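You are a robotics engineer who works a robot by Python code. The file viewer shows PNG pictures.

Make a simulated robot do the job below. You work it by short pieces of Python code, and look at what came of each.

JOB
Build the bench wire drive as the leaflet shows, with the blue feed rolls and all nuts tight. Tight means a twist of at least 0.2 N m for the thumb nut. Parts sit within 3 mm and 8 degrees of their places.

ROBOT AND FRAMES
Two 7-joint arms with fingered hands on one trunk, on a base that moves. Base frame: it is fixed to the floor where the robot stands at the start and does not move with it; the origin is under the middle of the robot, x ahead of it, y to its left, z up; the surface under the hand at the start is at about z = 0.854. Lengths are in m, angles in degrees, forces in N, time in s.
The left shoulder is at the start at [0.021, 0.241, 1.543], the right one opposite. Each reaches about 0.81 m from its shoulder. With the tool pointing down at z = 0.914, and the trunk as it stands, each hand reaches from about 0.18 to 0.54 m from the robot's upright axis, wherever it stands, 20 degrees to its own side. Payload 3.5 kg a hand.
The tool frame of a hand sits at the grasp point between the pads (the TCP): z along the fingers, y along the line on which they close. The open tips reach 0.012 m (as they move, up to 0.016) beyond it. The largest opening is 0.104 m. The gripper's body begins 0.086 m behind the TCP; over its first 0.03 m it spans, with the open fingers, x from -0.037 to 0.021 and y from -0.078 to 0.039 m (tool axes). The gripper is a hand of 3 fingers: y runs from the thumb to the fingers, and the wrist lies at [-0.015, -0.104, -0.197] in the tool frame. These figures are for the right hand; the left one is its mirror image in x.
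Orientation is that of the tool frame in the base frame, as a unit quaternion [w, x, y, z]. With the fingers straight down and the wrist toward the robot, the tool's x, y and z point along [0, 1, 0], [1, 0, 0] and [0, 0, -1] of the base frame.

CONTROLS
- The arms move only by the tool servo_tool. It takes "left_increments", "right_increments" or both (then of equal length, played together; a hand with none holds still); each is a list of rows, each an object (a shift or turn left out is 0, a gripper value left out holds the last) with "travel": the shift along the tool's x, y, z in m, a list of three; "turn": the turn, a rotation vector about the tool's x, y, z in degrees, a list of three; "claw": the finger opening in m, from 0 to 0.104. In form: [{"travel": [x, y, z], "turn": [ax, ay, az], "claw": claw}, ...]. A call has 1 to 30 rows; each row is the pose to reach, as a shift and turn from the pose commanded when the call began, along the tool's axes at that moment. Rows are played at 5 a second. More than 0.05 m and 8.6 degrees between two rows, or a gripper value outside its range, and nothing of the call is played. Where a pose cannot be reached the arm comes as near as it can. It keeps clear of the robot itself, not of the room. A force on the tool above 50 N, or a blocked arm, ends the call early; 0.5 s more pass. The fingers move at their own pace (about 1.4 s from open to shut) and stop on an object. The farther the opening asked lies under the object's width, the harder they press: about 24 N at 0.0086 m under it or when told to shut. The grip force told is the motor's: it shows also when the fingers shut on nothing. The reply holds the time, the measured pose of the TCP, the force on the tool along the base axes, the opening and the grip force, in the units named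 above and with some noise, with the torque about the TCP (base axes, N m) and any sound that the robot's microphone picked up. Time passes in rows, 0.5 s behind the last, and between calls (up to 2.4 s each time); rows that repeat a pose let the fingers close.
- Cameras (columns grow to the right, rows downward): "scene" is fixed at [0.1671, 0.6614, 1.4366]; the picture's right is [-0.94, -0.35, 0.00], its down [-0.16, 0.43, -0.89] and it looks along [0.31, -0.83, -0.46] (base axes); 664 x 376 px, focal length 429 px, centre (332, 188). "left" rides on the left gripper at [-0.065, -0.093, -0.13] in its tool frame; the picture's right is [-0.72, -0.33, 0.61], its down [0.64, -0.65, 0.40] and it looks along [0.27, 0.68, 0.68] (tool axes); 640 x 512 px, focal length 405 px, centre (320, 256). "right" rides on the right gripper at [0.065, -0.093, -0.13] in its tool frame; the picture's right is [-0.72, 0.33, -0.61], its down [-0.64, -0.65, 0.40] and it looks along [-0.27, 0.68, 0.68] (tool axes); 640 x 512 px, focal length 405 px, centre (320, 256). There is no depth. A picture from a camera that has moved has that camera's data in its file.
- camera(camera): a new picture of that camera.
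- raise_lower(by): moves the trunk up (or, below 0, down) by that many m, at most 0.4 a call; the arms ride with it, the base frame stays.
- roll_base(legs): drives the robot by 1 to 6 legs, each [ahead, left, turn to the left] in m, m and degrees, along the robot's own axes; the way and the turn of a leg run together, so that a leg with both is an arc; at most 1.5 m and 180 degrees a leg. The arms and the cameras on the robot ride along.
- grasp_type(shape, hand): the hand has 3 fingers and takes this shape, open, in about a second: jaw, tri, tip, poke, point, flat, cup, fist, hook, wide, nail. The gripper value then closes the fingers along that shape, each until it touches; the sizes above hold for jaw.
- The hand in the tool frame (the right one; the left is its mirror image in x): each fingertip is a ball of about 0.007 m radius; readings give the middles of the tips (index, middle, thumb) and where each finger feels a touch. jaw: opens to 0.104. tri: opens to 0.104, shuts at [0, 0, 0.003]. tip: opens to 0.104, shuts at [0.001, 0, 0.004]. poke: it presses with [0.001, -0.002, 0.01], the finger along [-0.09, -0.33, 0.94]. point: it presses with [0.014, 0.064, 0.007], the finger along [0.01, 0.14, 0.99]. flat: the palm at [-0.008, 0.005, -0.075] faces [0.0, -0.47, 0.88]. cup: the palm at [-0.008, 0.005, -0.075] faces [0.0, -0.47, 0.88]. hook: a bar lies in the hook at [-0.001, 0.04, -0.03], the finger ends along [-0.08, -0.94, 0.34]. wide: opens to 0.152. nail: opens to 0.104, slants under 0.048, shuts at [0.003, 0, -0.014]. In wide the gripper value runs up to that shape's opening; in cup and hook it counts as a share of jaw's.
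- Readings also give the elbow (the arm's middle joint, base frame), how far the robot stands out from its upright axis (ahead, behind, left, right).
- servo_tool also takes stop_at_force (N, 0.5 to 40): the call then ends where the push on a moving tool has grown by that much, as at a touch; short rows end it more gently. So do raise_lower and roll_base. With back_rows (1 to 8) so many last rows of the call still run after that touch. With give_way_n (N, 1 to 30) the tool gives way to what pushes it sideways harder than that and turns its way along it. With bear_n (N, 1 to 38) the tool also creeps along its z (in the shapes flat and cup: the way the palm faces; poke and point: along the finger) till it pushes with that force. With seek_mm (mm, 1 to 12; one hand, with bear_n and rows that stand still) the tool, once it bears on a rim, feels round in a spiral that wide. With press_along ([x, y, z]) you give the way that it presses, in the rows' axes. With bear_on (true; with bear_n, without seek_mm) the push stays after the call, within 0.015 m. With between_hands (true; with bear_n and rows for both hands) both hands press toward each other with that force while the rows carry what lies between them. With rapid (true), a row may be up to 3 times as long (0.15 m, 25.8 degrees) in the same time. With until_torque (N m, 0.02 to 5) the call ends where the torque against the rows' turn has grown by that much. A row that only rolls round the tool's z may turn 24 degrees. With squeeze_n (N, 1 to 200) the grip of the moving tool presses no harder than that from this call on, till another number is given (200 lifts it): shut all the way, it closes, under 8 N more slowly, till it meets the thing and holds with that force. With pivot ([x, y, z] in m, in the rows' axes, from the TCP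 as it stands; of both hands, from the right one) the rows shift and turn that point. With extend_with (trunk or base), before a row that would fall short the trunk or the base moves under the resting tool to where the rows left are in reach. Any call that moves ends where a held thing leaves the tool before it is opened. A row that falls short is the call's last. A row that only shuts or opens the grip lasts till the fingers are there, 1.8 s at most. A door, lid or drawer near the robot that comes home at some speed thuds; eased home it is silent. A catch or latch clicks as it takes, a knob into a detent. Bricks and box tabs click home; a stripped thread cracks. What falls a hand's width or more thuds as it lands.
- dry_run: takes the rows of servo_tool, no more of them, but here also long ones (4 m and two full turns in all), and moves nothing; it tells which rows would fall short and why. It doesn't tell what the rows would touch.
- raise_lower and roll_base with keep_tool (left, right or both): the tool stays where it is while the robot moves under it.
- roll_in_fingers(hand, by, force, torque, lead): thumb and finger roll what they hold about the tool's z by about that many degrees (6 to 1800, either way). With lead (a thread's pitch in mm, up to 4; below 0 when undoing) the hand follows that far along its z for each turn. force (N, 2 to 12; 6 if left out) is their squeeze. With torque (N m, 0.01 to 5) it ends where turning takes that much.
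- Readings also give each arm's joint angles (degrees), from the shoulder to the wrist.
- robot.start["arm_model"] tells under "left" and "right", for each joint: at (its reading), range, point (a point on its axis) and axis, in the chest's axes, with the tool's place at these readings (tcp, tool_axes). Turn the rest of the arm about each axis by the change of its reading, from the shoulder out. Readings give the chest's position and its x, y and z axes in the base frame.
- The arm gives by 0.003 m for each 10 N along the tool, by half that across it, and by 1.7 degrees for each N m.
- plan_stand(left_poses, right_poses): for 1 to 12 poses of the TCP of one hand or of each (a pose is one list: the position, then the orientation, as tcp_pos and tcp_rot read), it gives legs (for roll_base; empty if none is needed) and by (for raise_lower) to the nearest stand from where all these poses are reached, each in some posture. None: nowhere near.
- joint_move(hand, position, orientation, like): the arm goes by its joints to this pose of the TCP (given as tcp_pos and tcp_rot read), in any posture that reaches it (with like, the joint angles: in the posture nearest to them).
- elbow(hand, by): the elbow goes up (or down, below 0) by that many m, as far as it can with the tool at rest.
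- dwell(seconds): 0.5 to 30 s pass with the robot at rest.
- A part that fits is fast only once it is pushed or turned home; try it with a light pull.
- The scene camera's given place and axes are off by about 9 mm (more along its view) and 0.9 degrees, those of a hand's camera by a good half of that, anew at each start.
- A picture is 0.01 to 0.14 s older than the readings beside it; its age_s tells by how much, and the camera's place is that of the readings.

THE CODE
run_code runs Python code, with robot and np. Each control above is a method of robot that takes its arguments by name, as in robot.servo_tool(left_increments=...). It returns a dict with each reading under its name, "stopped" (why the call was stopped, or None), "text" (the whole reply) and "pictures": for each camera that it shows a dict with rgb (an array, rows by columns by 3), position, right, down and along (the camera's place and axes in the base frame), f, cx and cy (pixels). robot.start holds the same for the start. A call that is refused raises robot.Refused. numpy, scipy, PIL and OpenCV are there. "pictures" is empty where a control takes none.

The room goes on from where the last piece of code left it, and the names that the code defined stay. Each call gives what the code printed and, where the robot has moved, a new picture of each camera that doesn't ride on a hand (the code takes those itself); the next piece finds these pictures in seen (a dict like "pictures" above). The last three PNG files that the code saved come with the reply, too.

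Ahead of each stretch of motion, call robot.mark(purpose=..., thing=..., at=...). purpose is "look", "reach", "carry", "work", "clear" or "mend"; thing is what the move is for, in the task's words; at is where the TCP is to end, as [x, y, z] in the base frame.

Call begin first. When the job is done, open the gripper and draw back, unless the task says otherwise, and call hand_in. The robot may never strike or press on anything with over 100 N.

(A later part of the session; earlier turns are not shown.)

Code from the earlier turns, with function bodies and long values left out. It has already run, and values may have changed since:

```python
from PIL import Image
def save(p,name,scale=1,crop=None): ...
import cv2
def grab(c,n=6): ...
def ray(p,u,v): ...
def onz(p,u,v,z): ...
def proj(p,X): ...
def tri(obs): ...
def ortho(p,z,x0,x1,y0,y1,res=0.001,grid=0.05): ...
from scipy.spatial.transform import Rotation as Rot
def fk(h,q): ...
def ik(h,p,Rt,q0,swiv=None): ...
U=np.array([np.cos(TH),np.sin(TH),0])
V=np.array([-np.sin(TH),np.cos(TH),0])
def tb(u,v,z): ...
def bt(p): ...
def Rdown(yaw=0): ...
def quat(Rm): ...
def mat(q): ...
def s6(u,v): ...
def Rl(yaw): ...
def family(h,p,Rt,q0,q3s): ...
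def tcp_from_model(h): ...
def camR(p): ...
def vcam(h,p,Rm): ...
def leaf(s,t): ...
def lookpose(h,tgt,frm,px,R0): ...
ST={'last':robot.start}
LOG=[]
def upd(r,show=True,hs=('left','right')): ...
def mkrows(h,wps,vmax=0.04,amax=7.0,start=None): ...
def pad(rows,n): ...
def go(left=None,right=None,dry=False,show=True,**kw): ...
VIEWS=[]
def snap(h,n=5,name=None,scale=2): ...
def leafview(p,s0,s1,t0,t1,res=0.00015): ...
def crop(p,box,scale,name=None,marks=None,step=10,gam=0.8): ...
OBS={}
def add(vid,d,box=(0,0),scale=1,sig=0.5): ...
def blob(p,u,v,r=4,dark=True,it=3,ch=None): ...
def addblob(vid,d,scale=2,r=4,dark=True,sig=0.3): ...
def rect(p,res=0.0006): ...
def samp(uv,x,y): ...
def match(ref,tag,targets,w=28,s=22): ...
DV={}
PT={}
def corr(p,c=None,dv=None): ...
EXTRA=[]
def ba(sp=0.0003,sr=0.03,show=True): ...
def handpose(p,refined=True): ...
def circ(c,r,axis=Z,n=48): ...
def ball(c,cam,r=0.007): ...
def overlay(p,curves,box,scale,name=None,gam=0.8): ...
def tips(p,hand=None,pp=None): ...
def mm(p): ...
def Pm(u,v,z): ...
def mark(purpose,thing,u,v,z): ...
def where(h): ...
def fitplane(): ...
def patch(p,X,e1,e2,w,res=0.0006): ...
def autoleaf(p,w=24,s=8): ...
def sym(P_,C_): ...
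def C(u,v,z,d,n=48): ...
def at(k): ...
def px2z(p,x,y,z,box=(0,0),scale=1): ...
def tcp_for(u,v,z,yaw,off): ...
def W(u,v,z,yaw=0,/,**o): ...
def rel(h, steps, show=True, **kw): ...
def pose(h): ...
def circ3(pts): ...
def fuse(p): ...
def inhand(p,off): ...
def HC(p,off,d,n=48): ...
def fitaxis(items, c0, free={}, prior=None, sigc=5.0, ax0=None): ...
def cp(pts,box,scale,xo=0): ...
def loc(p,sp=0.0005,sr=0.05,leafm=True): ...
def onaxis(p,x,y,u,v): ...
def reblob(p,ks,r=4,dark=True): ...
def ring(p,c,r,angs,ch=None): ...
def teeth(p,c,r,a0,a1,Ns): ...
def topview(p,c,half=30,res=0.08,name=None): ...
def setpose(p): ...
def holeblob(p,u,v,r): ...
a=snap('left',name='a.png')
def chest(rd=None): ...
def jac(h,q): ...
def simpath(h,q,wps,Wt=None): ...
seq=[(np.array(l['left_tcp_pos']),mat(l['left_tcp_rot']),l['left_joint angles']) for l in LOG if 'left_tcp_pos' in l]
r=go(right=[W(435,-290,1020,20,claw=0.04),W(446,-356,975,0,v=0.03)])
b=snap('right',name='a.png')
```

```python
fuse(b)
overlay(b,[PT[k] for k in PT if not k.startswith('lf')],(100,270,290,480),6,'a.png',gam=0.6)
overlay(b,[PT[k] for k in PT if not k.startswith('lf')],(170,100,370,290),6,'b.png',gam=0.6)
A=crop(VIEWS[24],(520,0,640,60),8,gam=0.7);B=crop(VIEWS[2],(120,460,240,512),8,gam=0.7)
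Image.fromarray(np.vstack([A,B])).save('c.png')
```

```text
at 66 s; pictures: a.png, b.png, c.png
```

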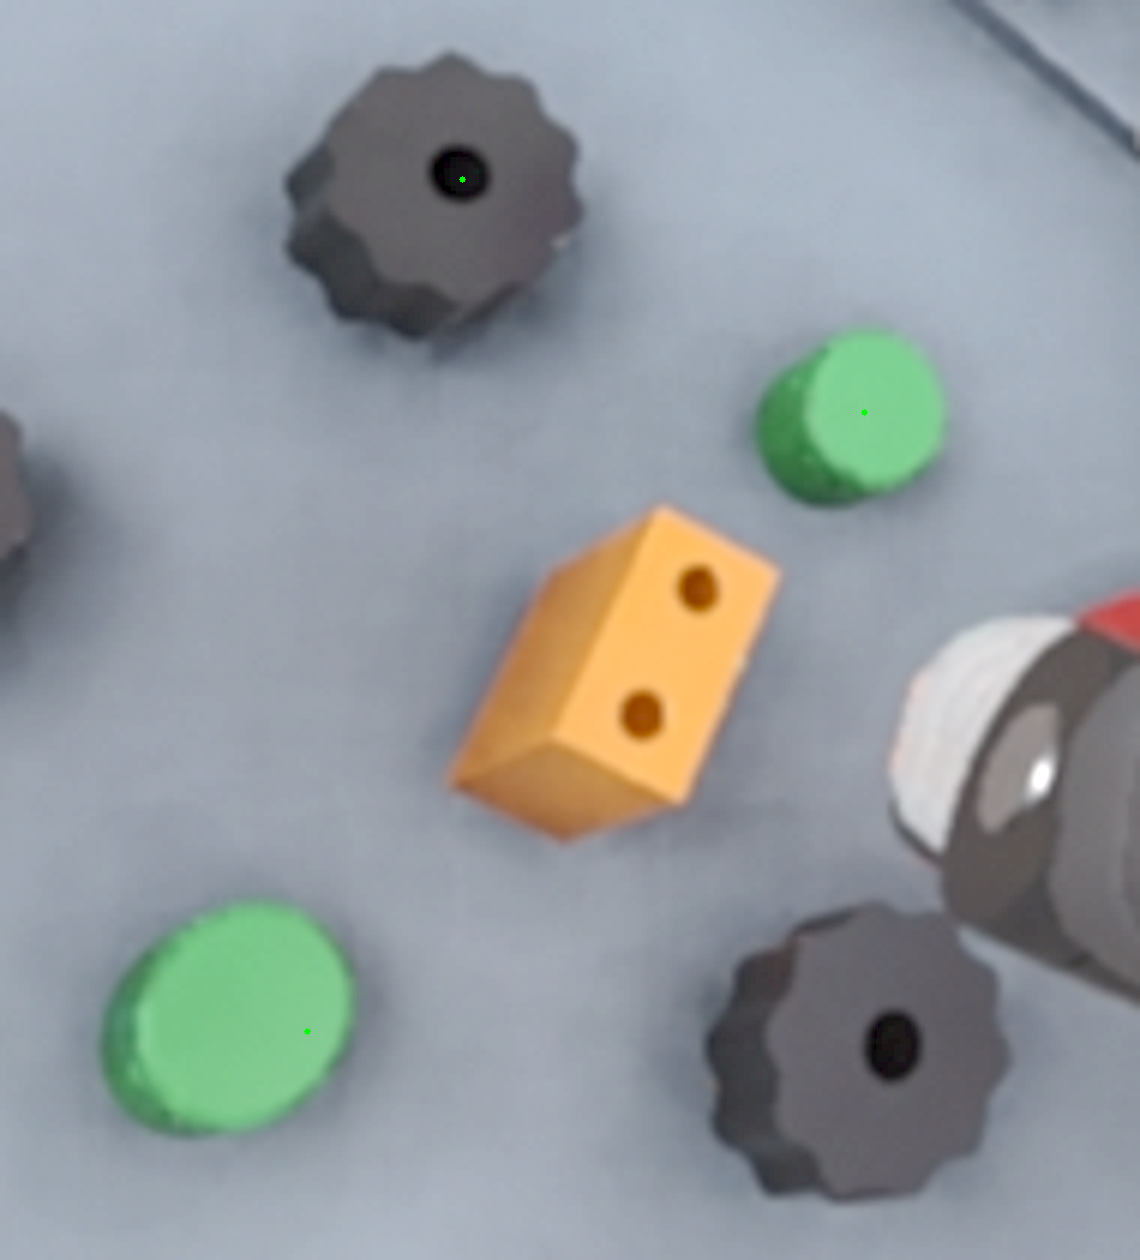

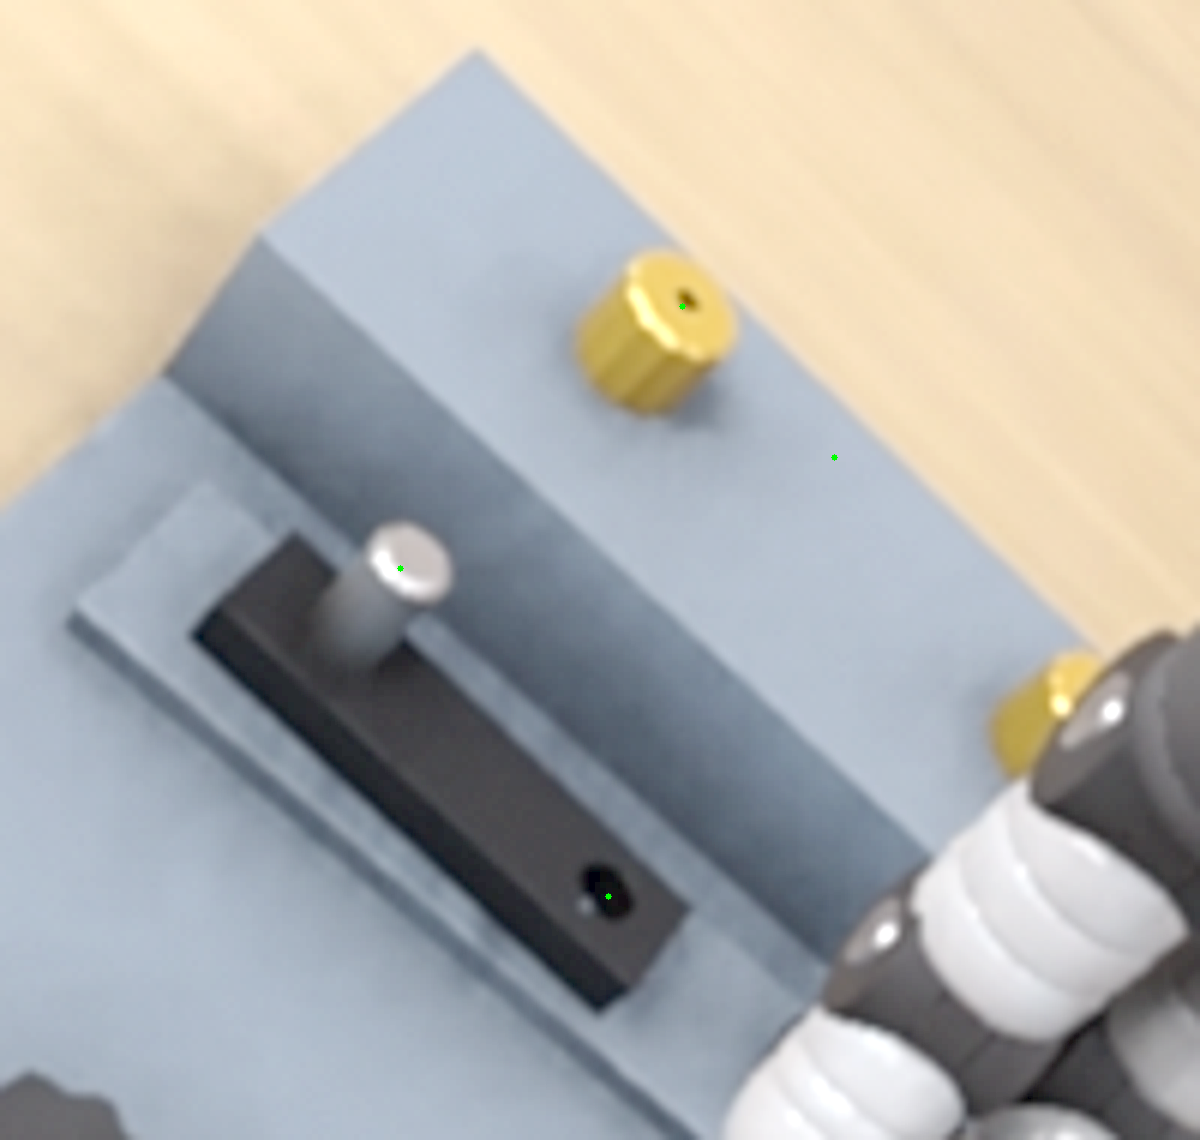

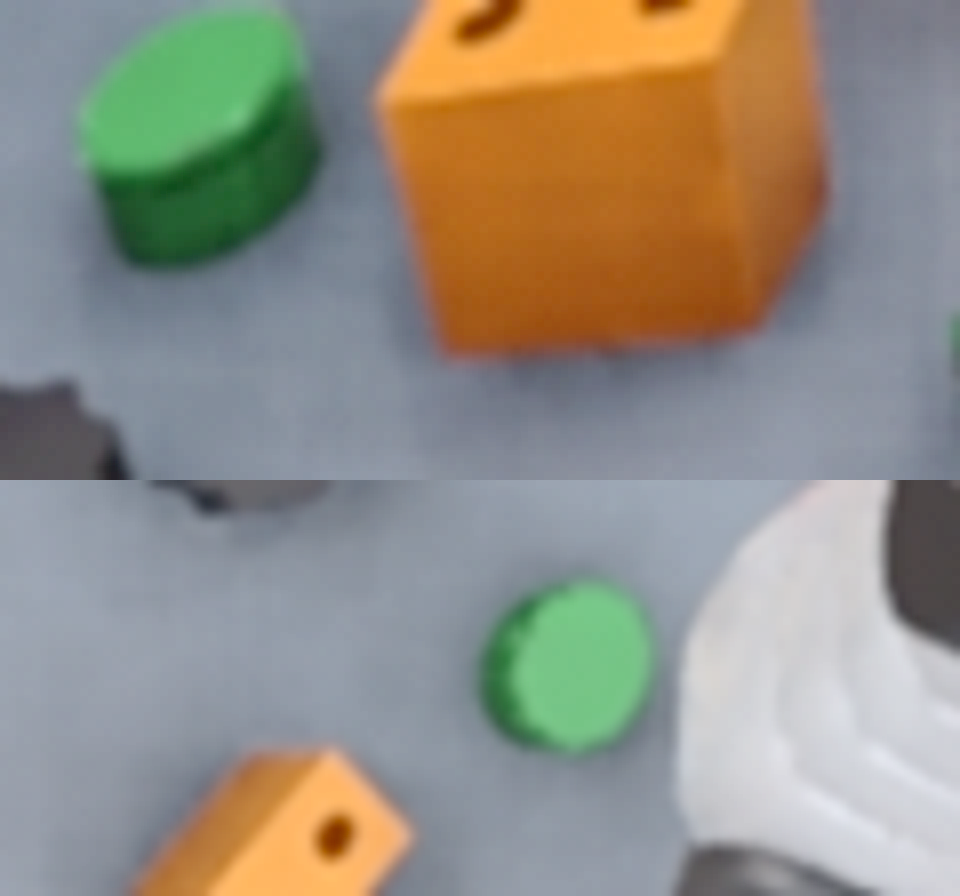

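```python
add(34,dict(nut1=(460,173),nut4=(892,1046),capA=(877,408),capB=(246,1016),orH=(698,588),orH2=(642,715),oc1=(662,503),oc2=(783,571),oc3=(685,804),oc4=(553,735),ob4=(447,783),ob1=(548,572),ob3=(565,843)),(100,270),6,0.35)
add(34,dict(tubeA=(686,300),armApin=(410,561),armAhole=(606,892),blk1=(260,234),blk2=(478,45)),(170,100),6,0.35)
addblob(34,dict(nut2=(152,705)),r=10)
add(24,dict(oc1=(376,100),oc4=(712,62),ob1=(444,360),ob4=(762,330),ob3=(830,195),capA=(190,85)),(520,0),8,0.5)
add(2,dict(oc1=(332,748-480),oc2=(415,833-480),capA=(585,665-480),orH=(334,835-480)),(120,460),8,0.4)
add(2,dict(blk1=(421,683),blk2=(511,622)),(0,0),2,0.6); add(24,dict(blk2=(644,186),blk1=(723,212)),(0,0),2,0.7)
add(32,dict(tubeB=(702,23)),(0,0),2,0.5); add(34,dict(tubeB=(1100,690)),(170,100),6,3.0)
def sym2(P_,C_):
    e=[]
    for g in [['nut1','nut2','nut3','nut4'],['capA','capB'],['oc1','oc2','oc4','orH'],['tubeA','tubeB'],['ob1','ob3','ob4']]:
        b=[P_[k][2] for k in g]; e+=list((np.array(b)-np.mean(b))/0.0002)
    return np.array(e)
EXTRA[:]=[sym,sym2]; PT.pop('tubeB')
ba(sp=0.0005,sr=0.04)
zt=at('orH')[2]
for k in ['orH','orH2','oc1','oc2','oc3','oc4']: print(k,px2z(b,*OBS[(34,k)][:2],zt))
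```

```text
left [-1.82  4.66  7.23] [0.141 0.037 0.46 ] +- [0.74 0.7  0.96] [0.041 0.044 0.036]
right [ 6.48 -0.94 -0.54] [ 0.129 -0.021 -0.05 ] +- [0.86 0.71 0.94] [0.051 0.049 0.045]
scene [ 6.68 -2.51 -7.46] [-0.324 -0.414  0.573] +- [1.46 1.77 1.1 ] [0.079 0.083 0.067]
 v 0 105 rms 0.16 [ 0.03 -0.01 -0.04] [-0.001 -0.002  0.003] []
 v 1 87 rms 0.11 [0.   0.44 0.17] [-0.031  0.001 -0.005] []
 v 2 49 rms 1.02 [-0.27 -0.26 -0.46] [ 0.002 -0.009  0.038] [('blk1', [6.3, -2.9])]
 v 3 21 rms 0.08 [ 0.43 -0.43 -0.14] [ 0.024  0.021 -0.004] []
 v 4 29 rms 0.29 [ 0.08  0.04 -0.12] [-0.008  0.009 -0.013] [('studL', [0.8, -1.1])]
 v 5 44 rms 0.06 [-0.21  0.06 -0.53] [-0.01   0.014  0.014] []
 v 6 43 rms 0.32 [ 0.28 -0.    0.35] [0.009 0.038 0.014] [('bR1', [0.1, 1.2])]
 v 7 58 rms 0.12 [-0.26  0.24  0.53] [-0.002 -0.014  0.009] []
 v 8 61 rms 0.31 [ 0.32 -0.24 -0.24] [ 0.009 -0.029 -0.011] []
 v 9 50 rms 0.27 [-0.3  -0.56 -0.24] [0.017 0.014 0.011] []
 v 11 27 rms 0.11 [ 0.03 -0.24  0.26] [ 0.022 -0.001 -0.01 ] []
 v 13 23 rms 0.38 [-0.16 -0.02  0.18] [0.022 0.009 0.001] []
 v 21 24 rms 0.13 [ 0.09  0.09 -0.06] [-0.008  0.04   0.024] []
 v 24 20 rms 2.73 [-0.09 -0.12 -0.11] [-0.008  0.006  0.006] [('studR', [-1.1, -1.1]), ('pivR', [1.2, 0.0]), ('blk1', [-0.6, -11.9])]
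 v 27 8 rms 0.09 [-0.32  0.35 -0.15] [-0.01  -0.034 -0.022] []
 v 29 13 rms 0.43 [ 0.65  0.29 -0.1 ] [-0.001  0.     0.022] []
 v 32 31 rms 0.37 [0.08 0.02 0.38] [-0.012 -0.056 -0.04 ] [('tubeA', [-1.6, 0.4])]
 v 34 18 rms 0.54 [-0.24  0.44  0.45] [-0.011 -0.009 -0.029] [('tubeB', [-0.6, 1.9])]
armAhole [ 560.  -345.6  876. ] 5 [0.7 0.8 1.5]
armApin [ 561.7 -299.5  895.3] 7 [0.7 0.7 1.4]
axL [396.4 -36.6 955.4] 7 [0.5 0.5 1.3]
axR [ 395.5 -108.6  955.4] 5 [0.5 0.5 1.3]
bL1 [409.4  23.4 949. ] 5 [0.5 0.5 1.3]
bL2 [426.7  23.5 949.1] 5 [0.5 0.5 1.3]
bL3 [426.2   2.4 949.1] 3 [0.6 0.5 1.3]
bL4 [408.8   2.  949.1] 5 [0.5 0.5 1.3]
bR1 [ 406.8 -147.6  948.9] 4 [0.6 0.5 1.3]
bR2 [ 423.9 -147.7  949.1] 3 [0.6 0.5 1.3]
bR3 [ 424.1 -169.4  948.9] 3 [0.6 0.5 1.3]
bR4 [ 406.6 -168.8  948.9] 4 [0.6 0.5 1.3]
blk1 [ 583.4 -261.4  897.7] 3 [2.1 0.8 2.4]
blk2 [ 652.7 -260.7  889.8] 3 [1.4 0.8 1.7]
blueA [424.7 155.8 879.8] 7 [0.6 0.5 1.4]
blueB [426.7 311.7 880. ] 6 [0.6 0.5 1.4]
capA [ 488.1 -365.3  872.5] 5 [0.7 0.7 1.4]
capB [ 405.6 -343.6  872.5] 3 [0.6 0.6 1.4]
dowL [416.4 -66.2 932.9] 5 [0.5 0.5 1.3]
dowR [416.3 -79.4 932.9] 5 [0.5 0.5 1.3]
gearA [345.8 234.7 877.9] 5 [0.6 0.5 1.4]
gearB [346.7 312.7 877.8] 4 [0.6 0.5 1.4]
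gholeL [626.3 315.2 877.9] 4 [0.8 0.6 1.4]
gholeR [624.1 143.4 877.9] 8 [0.7 0.5 1.4]
grayA [505.5 232.7 879.9] 5 [0.7 0.5 1.4]
grayB [506.4 310.8 879.9] 5 [0.7 0.5 1.4]
knobL [465.3  -7.5 936.7] 7 [0.6 0.5 1.3]
knobR [ 463.4 -139.3  936.7] 8 [0.6 0.5 1.3]
motor [383.9 -72.5 939. ] 3 [0.7 0.7 1.7]
nut1 [ 475.4 -312.8  882.2] 6 [0.6 0.6 1.4]
nut2 [ 420.3 -290.9  882.2] 5 [0.6 0.6 1.4]
nut3 [ 359.2 -305.8  882.2] 2 [0.6 0.7 1.4]
nut4 [ 430.  -395.5  882.2] 2 [0.7 0.7 1.4]
ob1 [ 456.6 -346.7  861.1] 2 [0.7 0.7 1.5]
ob3 [ 435.5 -363.1  861.1] 2 [0.6 0.7 1.5]
ob4 [ 433.8 -349.9  861.2] 2 [0.6 0.7 1.5]
oc1 [ 457.1 -346.7  888.4] 3 [0.7 0.7 1.5]
oc2 [ 458.9 -360.6  888.3] 2 [0.7 0.7 1.5]
oc4 [ 433.7 -349.5  888.3] 2 [0.6 0.7 1.5]
orH [ 452.4 -354.1  888.3] 2 [0.7 0.7 1.5]
pinion [344.8 156.8 889.5] 4 [0.6 0.5 1.4]
pivL [438.1   8.8 940.7] 8 [0.5 0.5 1.3]
pivR [ 436.  -154.7  940.7] 8 [0.6 0.5 1.3]
redA [504.5 154.9 879.8] 8 [0.6 0.5 1.4]
redB [425.6 233.7 879.9] 5 [0.6 0.5 1.4]
scr1 [ 374.7 -178.2  862.9] 2 [1.1 0.6 4.9]
scr2 [ 455.2 -178.7  858.9] 3 [0.9 0.5 2.4]
scr3 [378.2  33.2 858.9] 3 [0.6 0.5 1.4]
scr4 [458.2  32.3 858.9] 4 [0.6 0.6 1.4]
studL [365.8  13.6 987.3] 6 [0.5 0.4 1.3]
studR [ 363.5 -158.1  987.5] 5 [0.5 0.5 1.3]
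tubeA [ 621.9 -304.4  906. ] 7 [0.8 0.7 1.4]
tubeB [ 620.2 -383.2  906.1] 3 [1.  1.8 1.5]
cost 184.20230405189804 1040
orH [ 452.5 -354.1  888.3]
orH2 [ 439.6 -355.8  888.3]
oc1 [ 457.2 -346.6  888.3]
oc2 [ 458.9 -360.6  888.3]
oc3 [ 435.3 -363.6  888.3]
oc4 [ 433.7 -349.6  888.3]
at 66 s; pictures: none, as the robot has not moved
```

```python
for k in [(24,'blk1'),(2,'blk1'),(34,'blk1')]: OBS.pop(k)
PT.pop('blk1')
setpose(b)
oc=np.array([446.1,-355.0,888.3]); yo=7.3-90
g=tcp_for(oc[0],oc[1],886.7,yo,(-2.0,0,0))
wp=[W(g[0],g[1],935,yo+8,claw=0.024),W(g[0],g[1],912,yo,v=0.008)]
print(simpath('right',ST['last']['right_joint angles'],wp)); go(right=wp,dry=True)
```

```text
[(array([  17.3,   13.3,   -9.9,   97.8,  -22. , -103.7,   75.2]), array([ 138.7, -305.8, 1064.1])), (array([  18.7,   10.4,   -9.1,   90.8,  -25.3, -103.2,   82.4]), array([ 146.3, -291.4, 1064. ]))]
14 every row is in reach
right fingertips at the last pose, as now bent (base frame): [[0.296, -0.515, 0.909], [0.279, -0.513, 0.909], [0.302, -0.464, 0.91]]
at 66 s; pictures: scene
```

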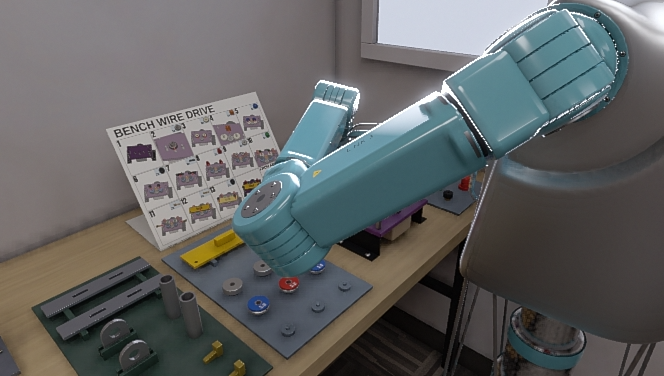

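```python
r=go(right=wp); where('right'); b=snap('right',name='a.png'); fuse(b)
overlay(b,[PT[k] for k in PT if not k.startswith('lf')]+[(ball(x,corr(b)),1) for x in tips(b)],(170,230,400,460),5,'b.png');
```

```text
t 69.1 stopped: None
  right [ 0.4477 -0.3554  0.9121] yaw -82.7 z [ 0.001 -0.004 -1.   ] F [0.4 0.1 0.5] M [0.04, -0.02, 0.01] open 0.0233 grip 0.0 q [18.7, 9.6, -8.1, 90.4, -26.4, -102.5, 81.5] elb [ 0.148 -0.288  1.066]
  extra {"right joints allow a turn about the tool's z of": [110.0, -250.0]}
right at [ 447.9 -354.1  912. ] yaw -82.69 z [ 0.0008 -0.0043 -1.    ] tips [[5.8, 19.6, 3.8], [-11.0, 18.9, 4.1], [0.4, -19.5, 2.3]]
view 35 right
at 69 s; pictures: scene, a.png, b.png
```

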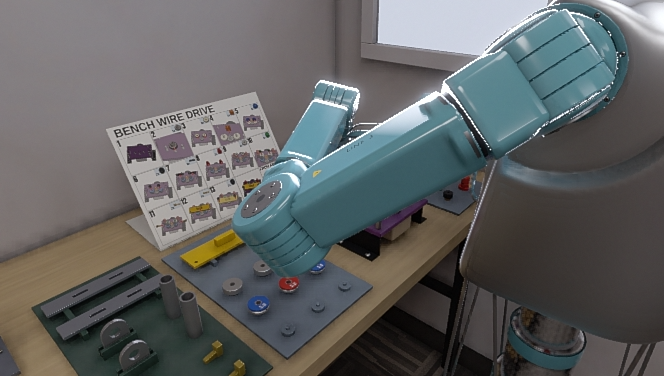

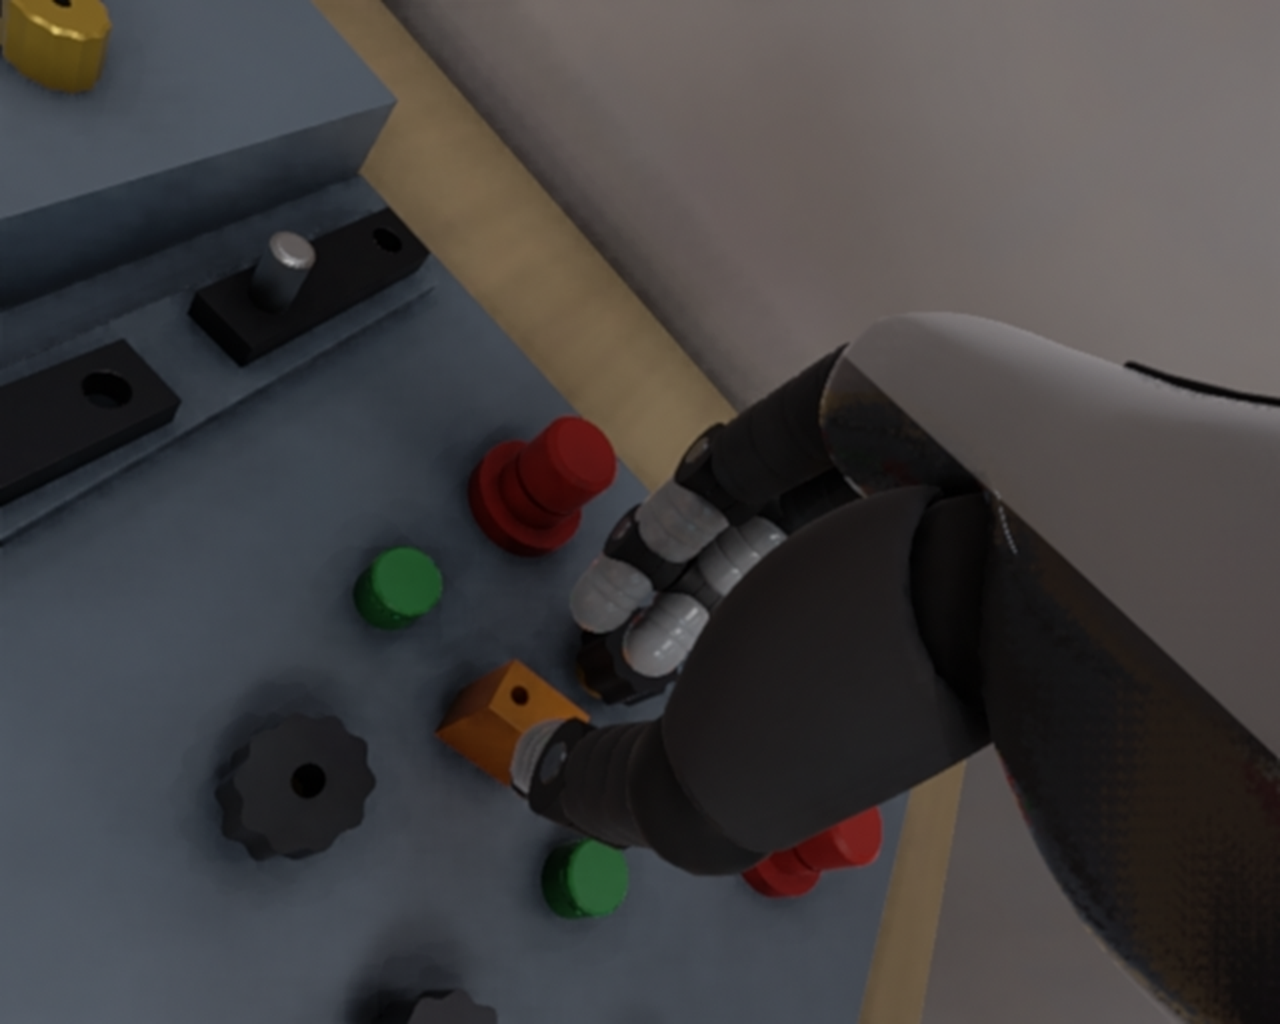

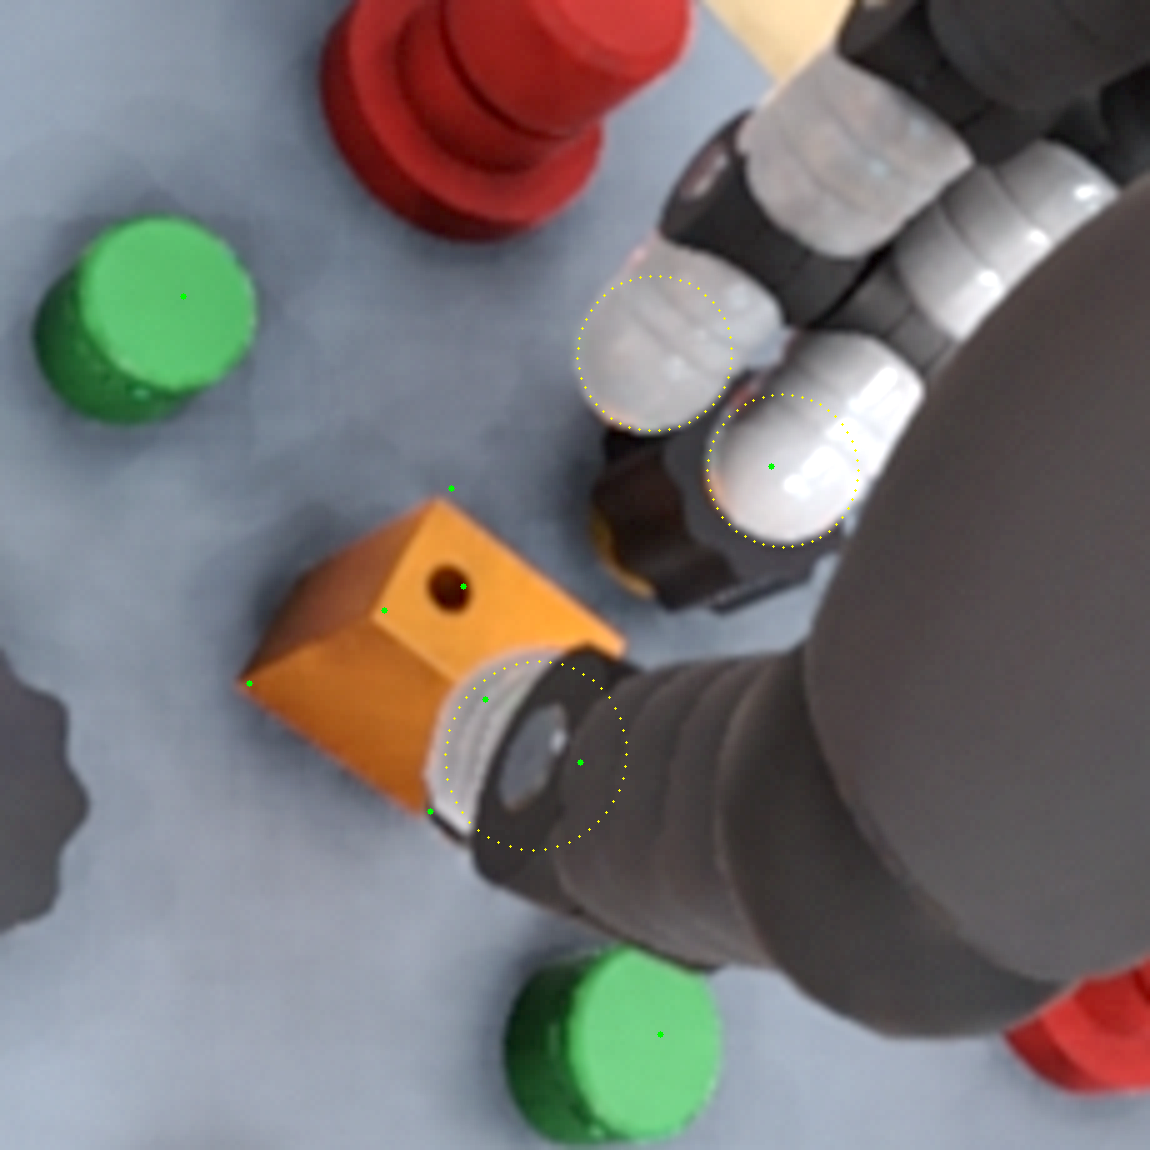

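```python
add(35,dict(capA=(168,303),capB=(645,1042),orH=(449,589),oc1=(374,617),oc2=(438,495),ob1=(235,686)),(170,230),5,0.35)
addblob(35,dict(nut1=(309,780)),r=11); add(35,dict(armAhole=(107,388),armBpin=(292,249),armBhole=(388,239),knA=(581,451)),(0,0),2,0.5); add(35,dict(tubeB=(62,0)),(0,0),2,1.0)
ba(sp=0.0005,sr=0.04,show=False)
print({k:at(k).round(1).tolist() for k in PT if k[:2] in('ca','or','oc','ob','nu','ar','kn','tu','do','ax')}, DV[35][:3]*1000, mm(handpose(b)[0]))
print('armBhole',px2z(b,388/2,239/2,at('armAhole')[2]))
zt=at('orH')[2]; hs=[px2z(VIEWS[34],*OBS[(34,k)][:2],zt) for k in ['orH','orH2']]; oc=(hs[0]+hs[1])/2; print(hs,oc)
```

```text
left [-1.93  4.91  7.56] [0.136 0.018 0.45 ] +- [0.7  0.67 0.88] [0.04  0.042 0.033]
right [ 6.54 -1.22 -0.25] [ 0.141 -0.019 -0.067] +- [0.81 0.6  0.86] [0.049 0.046 0.04 ]
scene [ 6.72 -2.1  -7.47] [-0.316 -0.441  0.576] +- [1.43 1.75 1.09] [0.078 0.079 0.066]
cost 133.54082942415434 1057
{'armApin': [562.2, -299.2, 895.0], 'axL': [396.7, -36.3, 955.1], 'axR': [395.8, -108.3, 955.1], 'dowL': [416.7, -65.9, 932.7], 'dowR': [416.6, -79.1, 932.6], 'knobL': [465.6, -7.2, 936.4], 'knobR': [463.7, -139.0, 936.4], 'nut1': [475.8, -312.6, 881.9], 'armAhole': [560.6, -345.6, 875.6], 'capA': [488.7, -365.1, 871.8], 'capB': [406.1, -343.5, 871.8], 'nut2': [420.7, -290.7, 881.8], 'nut3': [359.6, -305.5, 881.9], 'tubeA': [622.5, -304.2, 905.7], 'nut4': [430.4, -395.4, 881.9], 'ob1': [457.4, -346.7, 860.4], 'ob3': [436.1, -363.1, 860.4], 'ob4': [434.4, -349.9, 860.4], 'oc1': [457.5, -346.6, 888.0], 'oc2': [459.4, -360.4, 887.8], 'oc4': [434.2, -349.4, 887.8], 'orH': [453.1, -354.1, 887.8], 'tubeB': [621.9, -384.2, 905.7], 'armBpin': [562.9, -393.2, 893.7], 'knA': [481.3, -417.8, 894.1]} [ 0.3279 -0.2892 -0.0824] [ 447.9 -354.3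  912.4]
armBhole [ 561.9 -438.7  875.6]
[array([ 453.1, -354. ,  887.8]), array([ 440.2, -355.7,  887.8])] [ 446.65 -354.85  887.8 ]
at 69 s; pictures: none, as the robot has not moved
```

```python
setpose(b); g=tcp_for(oc[0],oc[1],886.3,yo,(-2.0,0,0))
r=go(right=[W(g[0],g[1],897,yo,v=0.008),W(*g,yo,v=0.006),W(*g,yo,n=1),W(*g,yo,claw=0.0,n=3)],squeeze_n=12)
where('right'); print(g); b=snap('right'); fuse(b)
overlay(b,[PT[k] for k in PT if not k.startswith('lf')]+[(ball(x,corr(b)),1) for x in tips(b)],(170,230,400,460),5,'b.png');
```

```text
t 71.6 stopped: None
  right [ 0.4495 -0.3569  0.8857] yaw -82.9 z [ 0.001 -0.004 -1.   ] F [-0.   0.6  0.6] M [0.0, 0.05, -0.01] open 0.0105 grip 11.8 q [18.4, 8.8, -8.1, 85.5, -26.9, -98.2, 84.2] elb [ 0.142 -0.285  1.06 ]
  extra {'left_mean force': [0.17, 0.1, 0.18], 'right_mean force': [0.15, -0.24, -0.06], 'right_touch': [[0.0059, 0.0072, 0.0045], [-0.0108, 0.0056, 0.004], [-0.0003, -0.0072, 0.0032]], "right joints allow a turn about the tool's z of": [90.0, -210.0]}
right at [ 448.7 -355.7  885.7] yaw -82.96 z [ 0.0008 -0.0043 -1.    ] tips [[6.2, 11.8, 4.0], [-11.2, 10.9, 3.4], [0.6, -12.1, 2.8]]
[ 448.6 -354.6  886.3]
view 36 right
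at 72 s; pictures: scene, b.png
```

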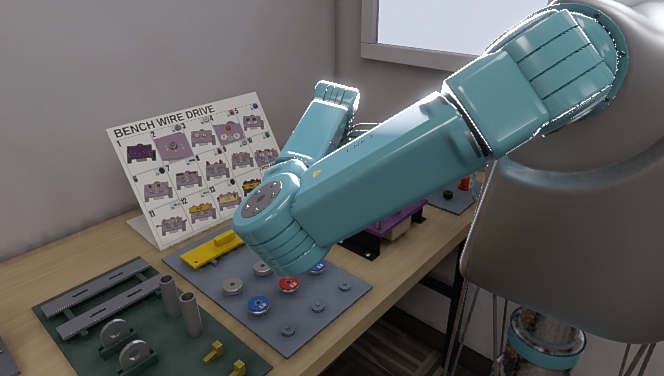

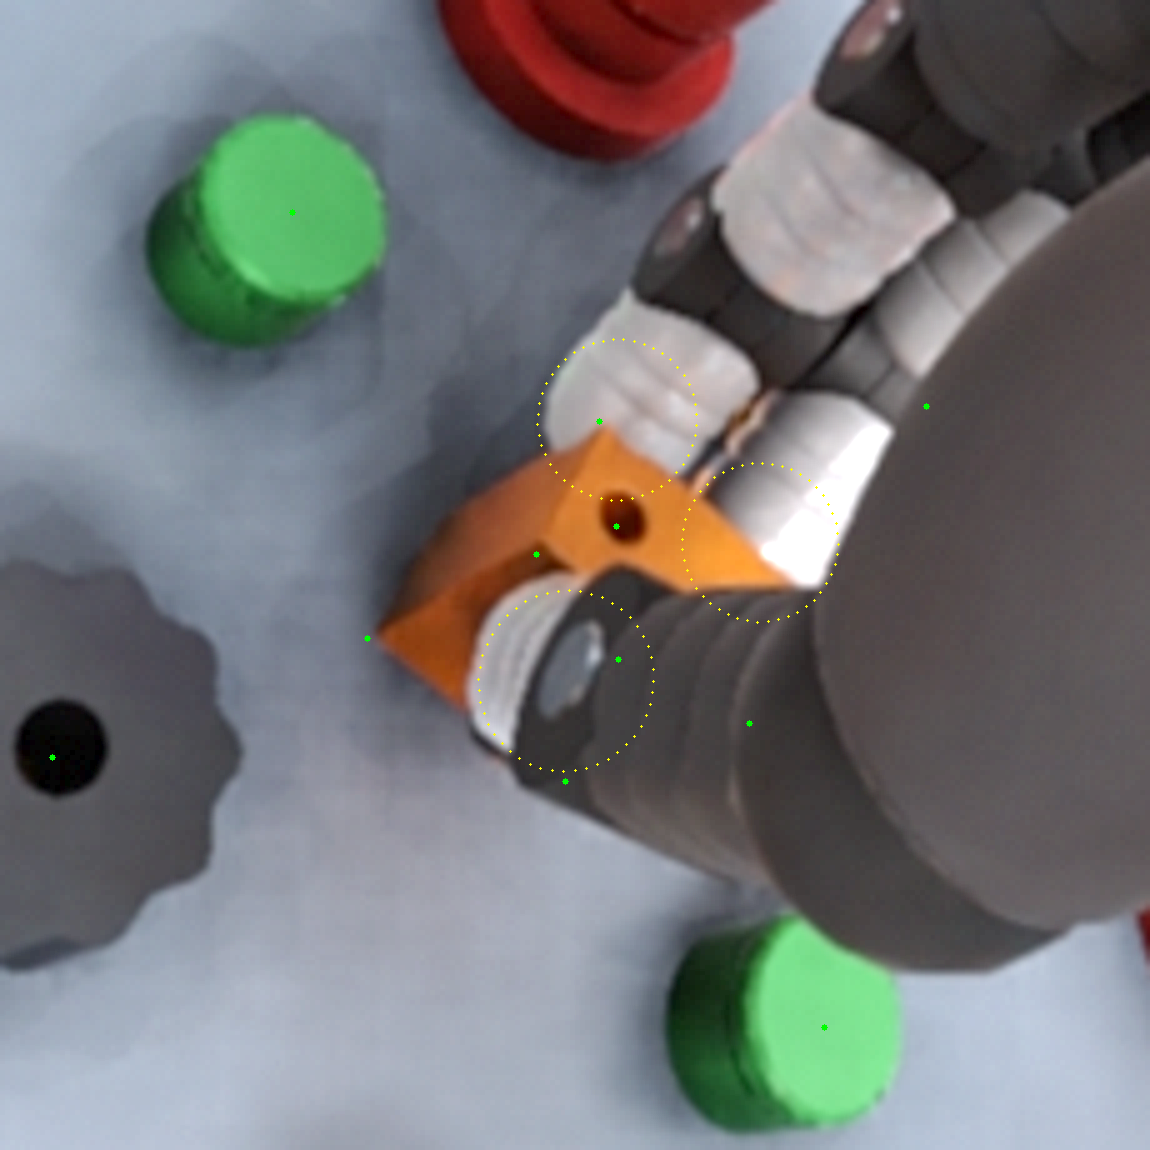

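```python
p0=mm(pose('right')[0]); dc=(at('dowL')+at('dowR'))/2; yP=-0.75; g=tcp_for(dc[0],dc[1],970,yP,(-2.0,-0.3,0))
mark('carry','orange guide block onto its dowels',g[0],g[1],948)
wp=[W(p0[0],p0[1],903,yo,v=0.009),W(448,-330,960,-70),W(445,-200,1003,-30),W(425,-95,1000,-5),W(g[0],g[1],985,yP,v=0.02),W(*g,yP,v=0.008)]
print(simpath('right',ST['last']['right_joint angles'],wp)[-1]); 
r=go(right=wp); where('right'); print(g)
a=snap('left',name='a.png'); b=snap('right',name='b.png')
```

```text
(array([ 17.1,   8.7, -40.7, 114.6,  -8.5, -92.2,  41. ]), array([ 133.1, -268.2, 1056. ]))
t 75.5 stopped: None
  right [ 0.4169 -0.0705  0.9713] yaw -0.7 z [ 0.003  0.008 -1.   ] F [-0.3 -0.4 -0.3] M [0.01, 0.0, 0.01] open 0.0106 grip 11.8 q [21.8, 13.5, -46.0, 114.7, -3.8, -92.9, 47.9] elb [ 0.151 -0.29   1.066]
  extra {'right_touch': [[0.0058, 0.0066, 0.0051], [-0.0104, 0.0051, 0.003], [-0.0006, -0.0075, 0.0037]], "right joints allow a turn about the tool's z of": [50.0, -230.0]}
right at [416.8 -70.  971.4] yaw -0.68 z [ 0.0021  0.0068 -1.    ] tips [[6.5, 11.4, 3.8], [-9.6, 10.6, 3.9], [0.6, -12.7, 2.8]]
[417.  -70.5 970. ]
view 37 left
view 38 right
at 75 s; pictures: scene, a.png, b.png
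```

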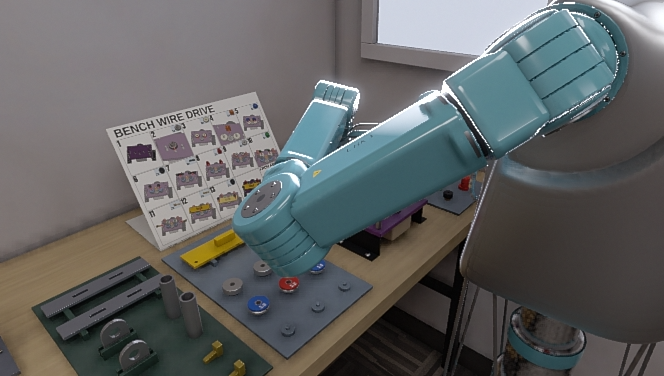

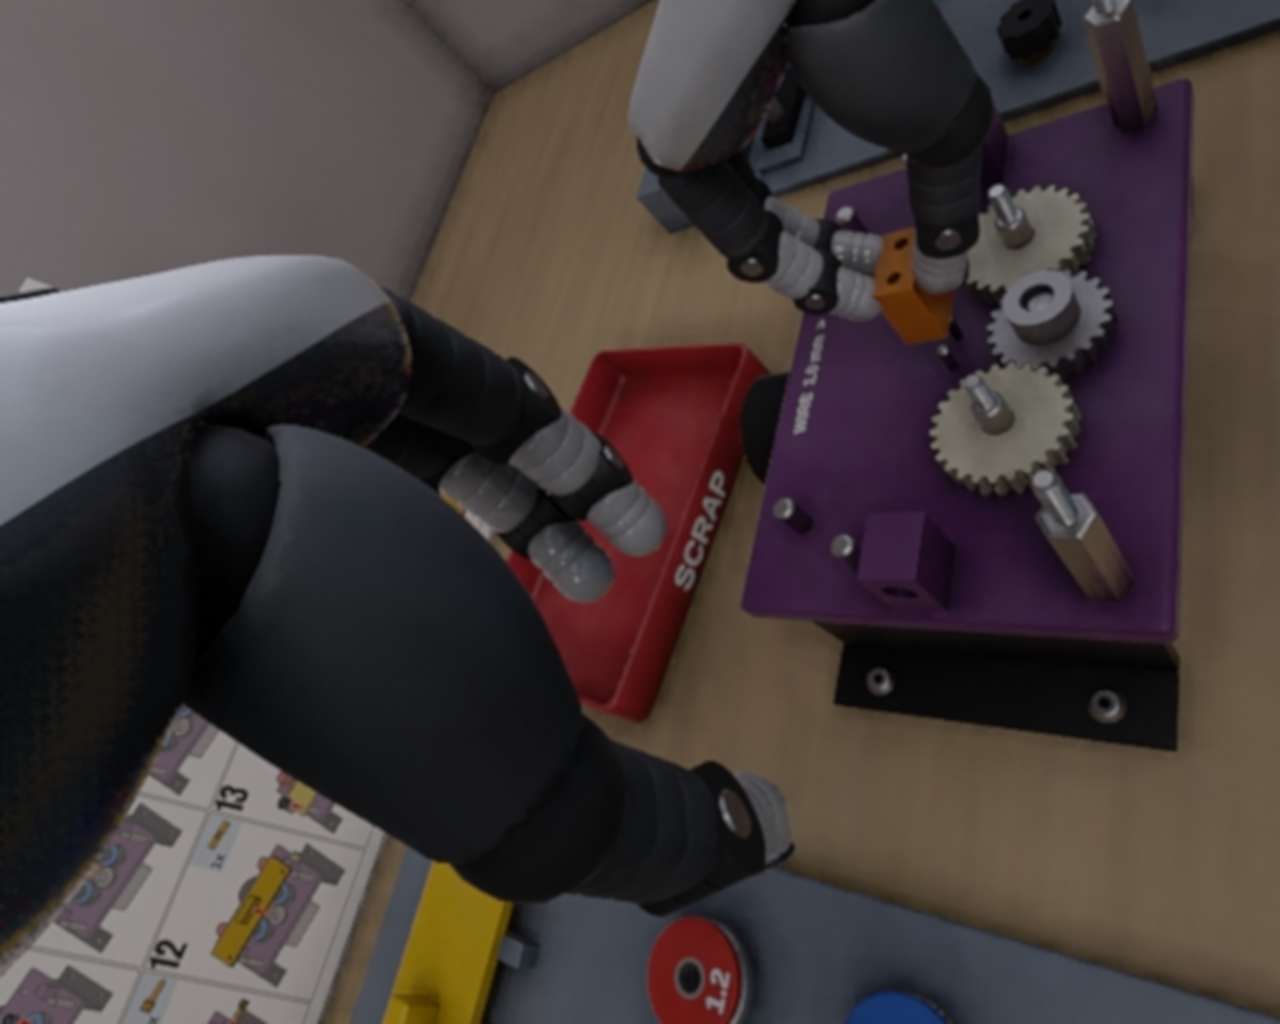

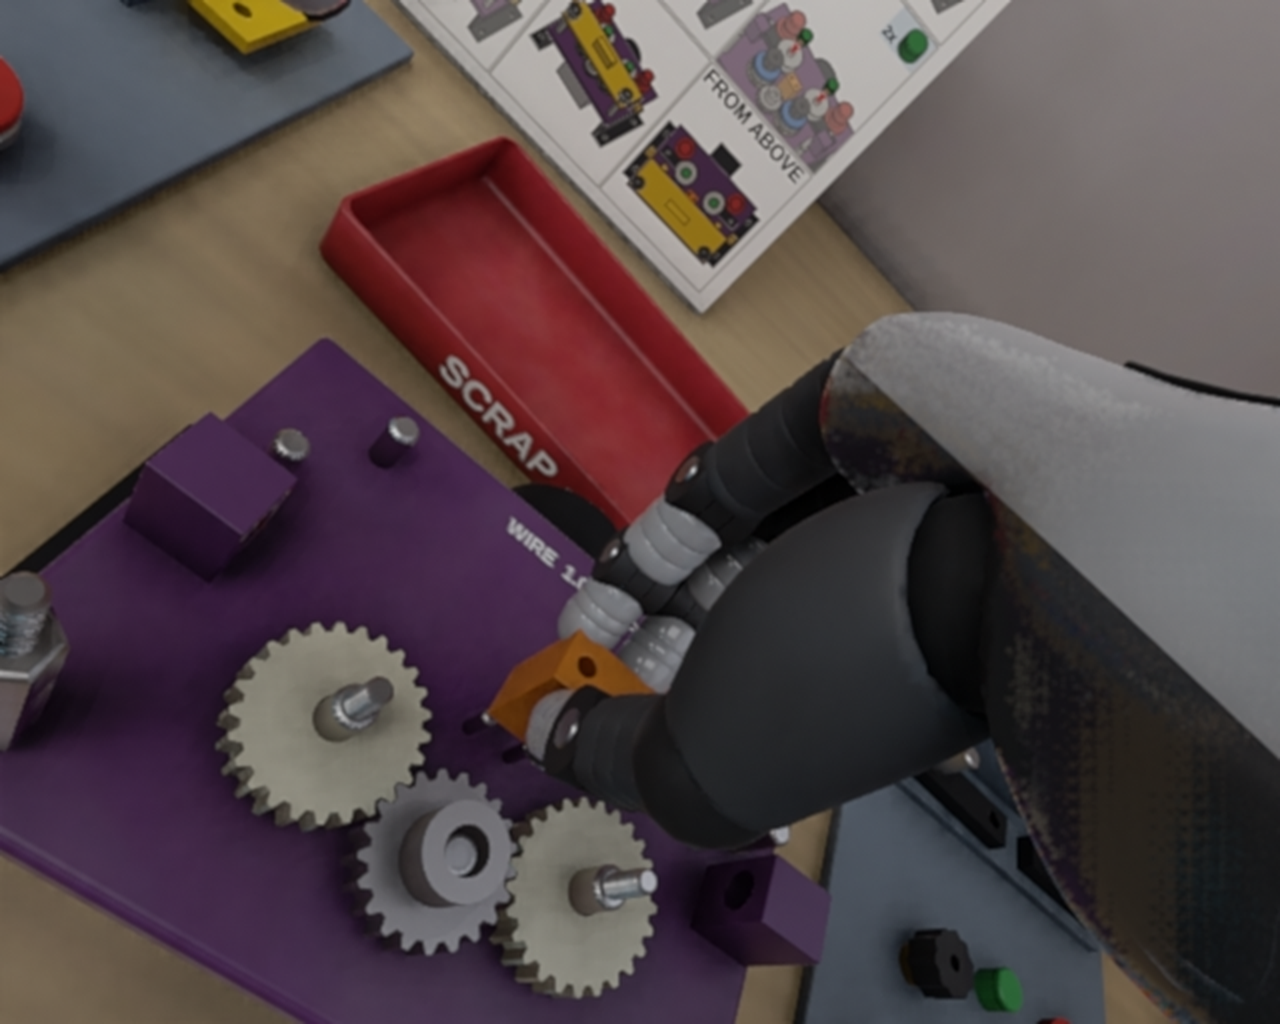

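```python
GONE={'pinion','gearA','gearB','orH','oc1','oc2','oc4','ob1','ob3','ob4','motor'}
def autopts(p,thr=0.8,skip=(),w=12,s=8,res=0.0004):
    fuse(p); n=[]; c=corr(p)
    for k in PT:
        if k.startswith('lf') or k in GONE or k in skip or (p['id'],k) in OBS: continue
        d=PT[k]-c['position']
        if d@c['along']<0.05: continue
        g,uv=patch(p,PT[k],U,V,w+s,res)
        if g is None: continue
        refs=[(np.dot(d/np.linalg.norm(d),(PT[k]-VIEWS[i]['position'])/np.linalg.norm(PT[k]-VIEWS[i]['position'])),i) for (i,kk) in OBS if kk==k and i!=p['id'] and i!=0 and (i,kk) not in AUTO and np.linalg.norm(PT[k]-VIEWS[i]['position'])<2.0*np.linalg.norm(d)]
        best=None
        for cs_,i in sorted(refs)[::-1][:2]:
            if cs_<0.85: continue
            t,_=patch(VIEWS[i],PT[k],U,V,w,res)
            if t is None: continue
            cc=cv2.matchTemplate(g,t,cv2.TM_CCOEFF_NORMED); _,mx,_,(x,y)=cv2.minMaxLoc(cc)
            if mx<thr or min(x,y)<1 or max(x,y)>2*s-1: continue
            da=0.5*(cc[y,x-1]-cc[y,x+1])/(cc[y,x-1]-2*mx+cc[y,x+1]); db=0.5*(cc[y-1,x]-cc[y+1,x])/(cc[y-1,x]-2*mx+cc[y+1,x])
            if best is None or mx>best[0]: best=(mx,samp(uv,float(x+w+da),float(y+w+db)),cs_)
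        if best: OBS[(p['id'],k)]=(float(best[1][0]),float(best[1][1]),0.3 if best[0]>0.95 else 0.8); AUTO.add((p['id'],k)); n.append(k)
    return n
AUTO=set()
def locate(p,**kw):
    autopts(p,**kw); loc(p)
locate(a); 
add(38,dict(knobL=(403,431),pivL=(291,444),axL=(379,690),axR=(648,882),studL=(24,592),nut1=(953,963),capA=(1005,989)),(0,0),2,0.5); fuse(b); loc(b)
A=crop(a,(420,100,500,190),10,gam=0.6);B=crop(b,(230,300,340,390),10,gam=0.6)
Image.fromarray(np.hstack([A,B])).save('a.png')
```

```text
leaf matches 37 6
loc 37 20 [ 0.13 -0.56  0.47] [-0.002  0.006 -0.018] rms 0.21 [('axL', [0.2, -0.0]), ('axR', [-0.0, 0.4]), ('bL1', [0.0, -0.0]), ('bL2', [-0.0, -0.5]), ('bL3', [0.1, -0.1]), ('bL4', [-0.5, -0.5]), ('dowL', [-0.2, -0.3]), ('knobL', [-0.1, 0.2]), ('knobR', [-0.0, 0.4]), ('pivL', [-0.0, -0.4]), ('redA', [-0.0, 0.0]), ('studL', [0.2, 0.3]), ('scr3', [0.1, 0.1]), ('scr4', [0.1, 0.1])]
leaf matches 38 10
loc 38 17 [ 1.22 -0.66 -0.63] [ 0.001 -0.014 -0.119] rms 0.42 [('knobL', [0.5, -0.8]), ('pivL', [0.3, 0.1]), ('axL', [0.7, -0.1]), ('axR', [-1.0, 0.3]), ('studL', [-0.0, -0.0]), ('nut1', [0.4, 0.2]), ('capA', [1.5, 0.8])]
at 75 s; pictures: a.png
```

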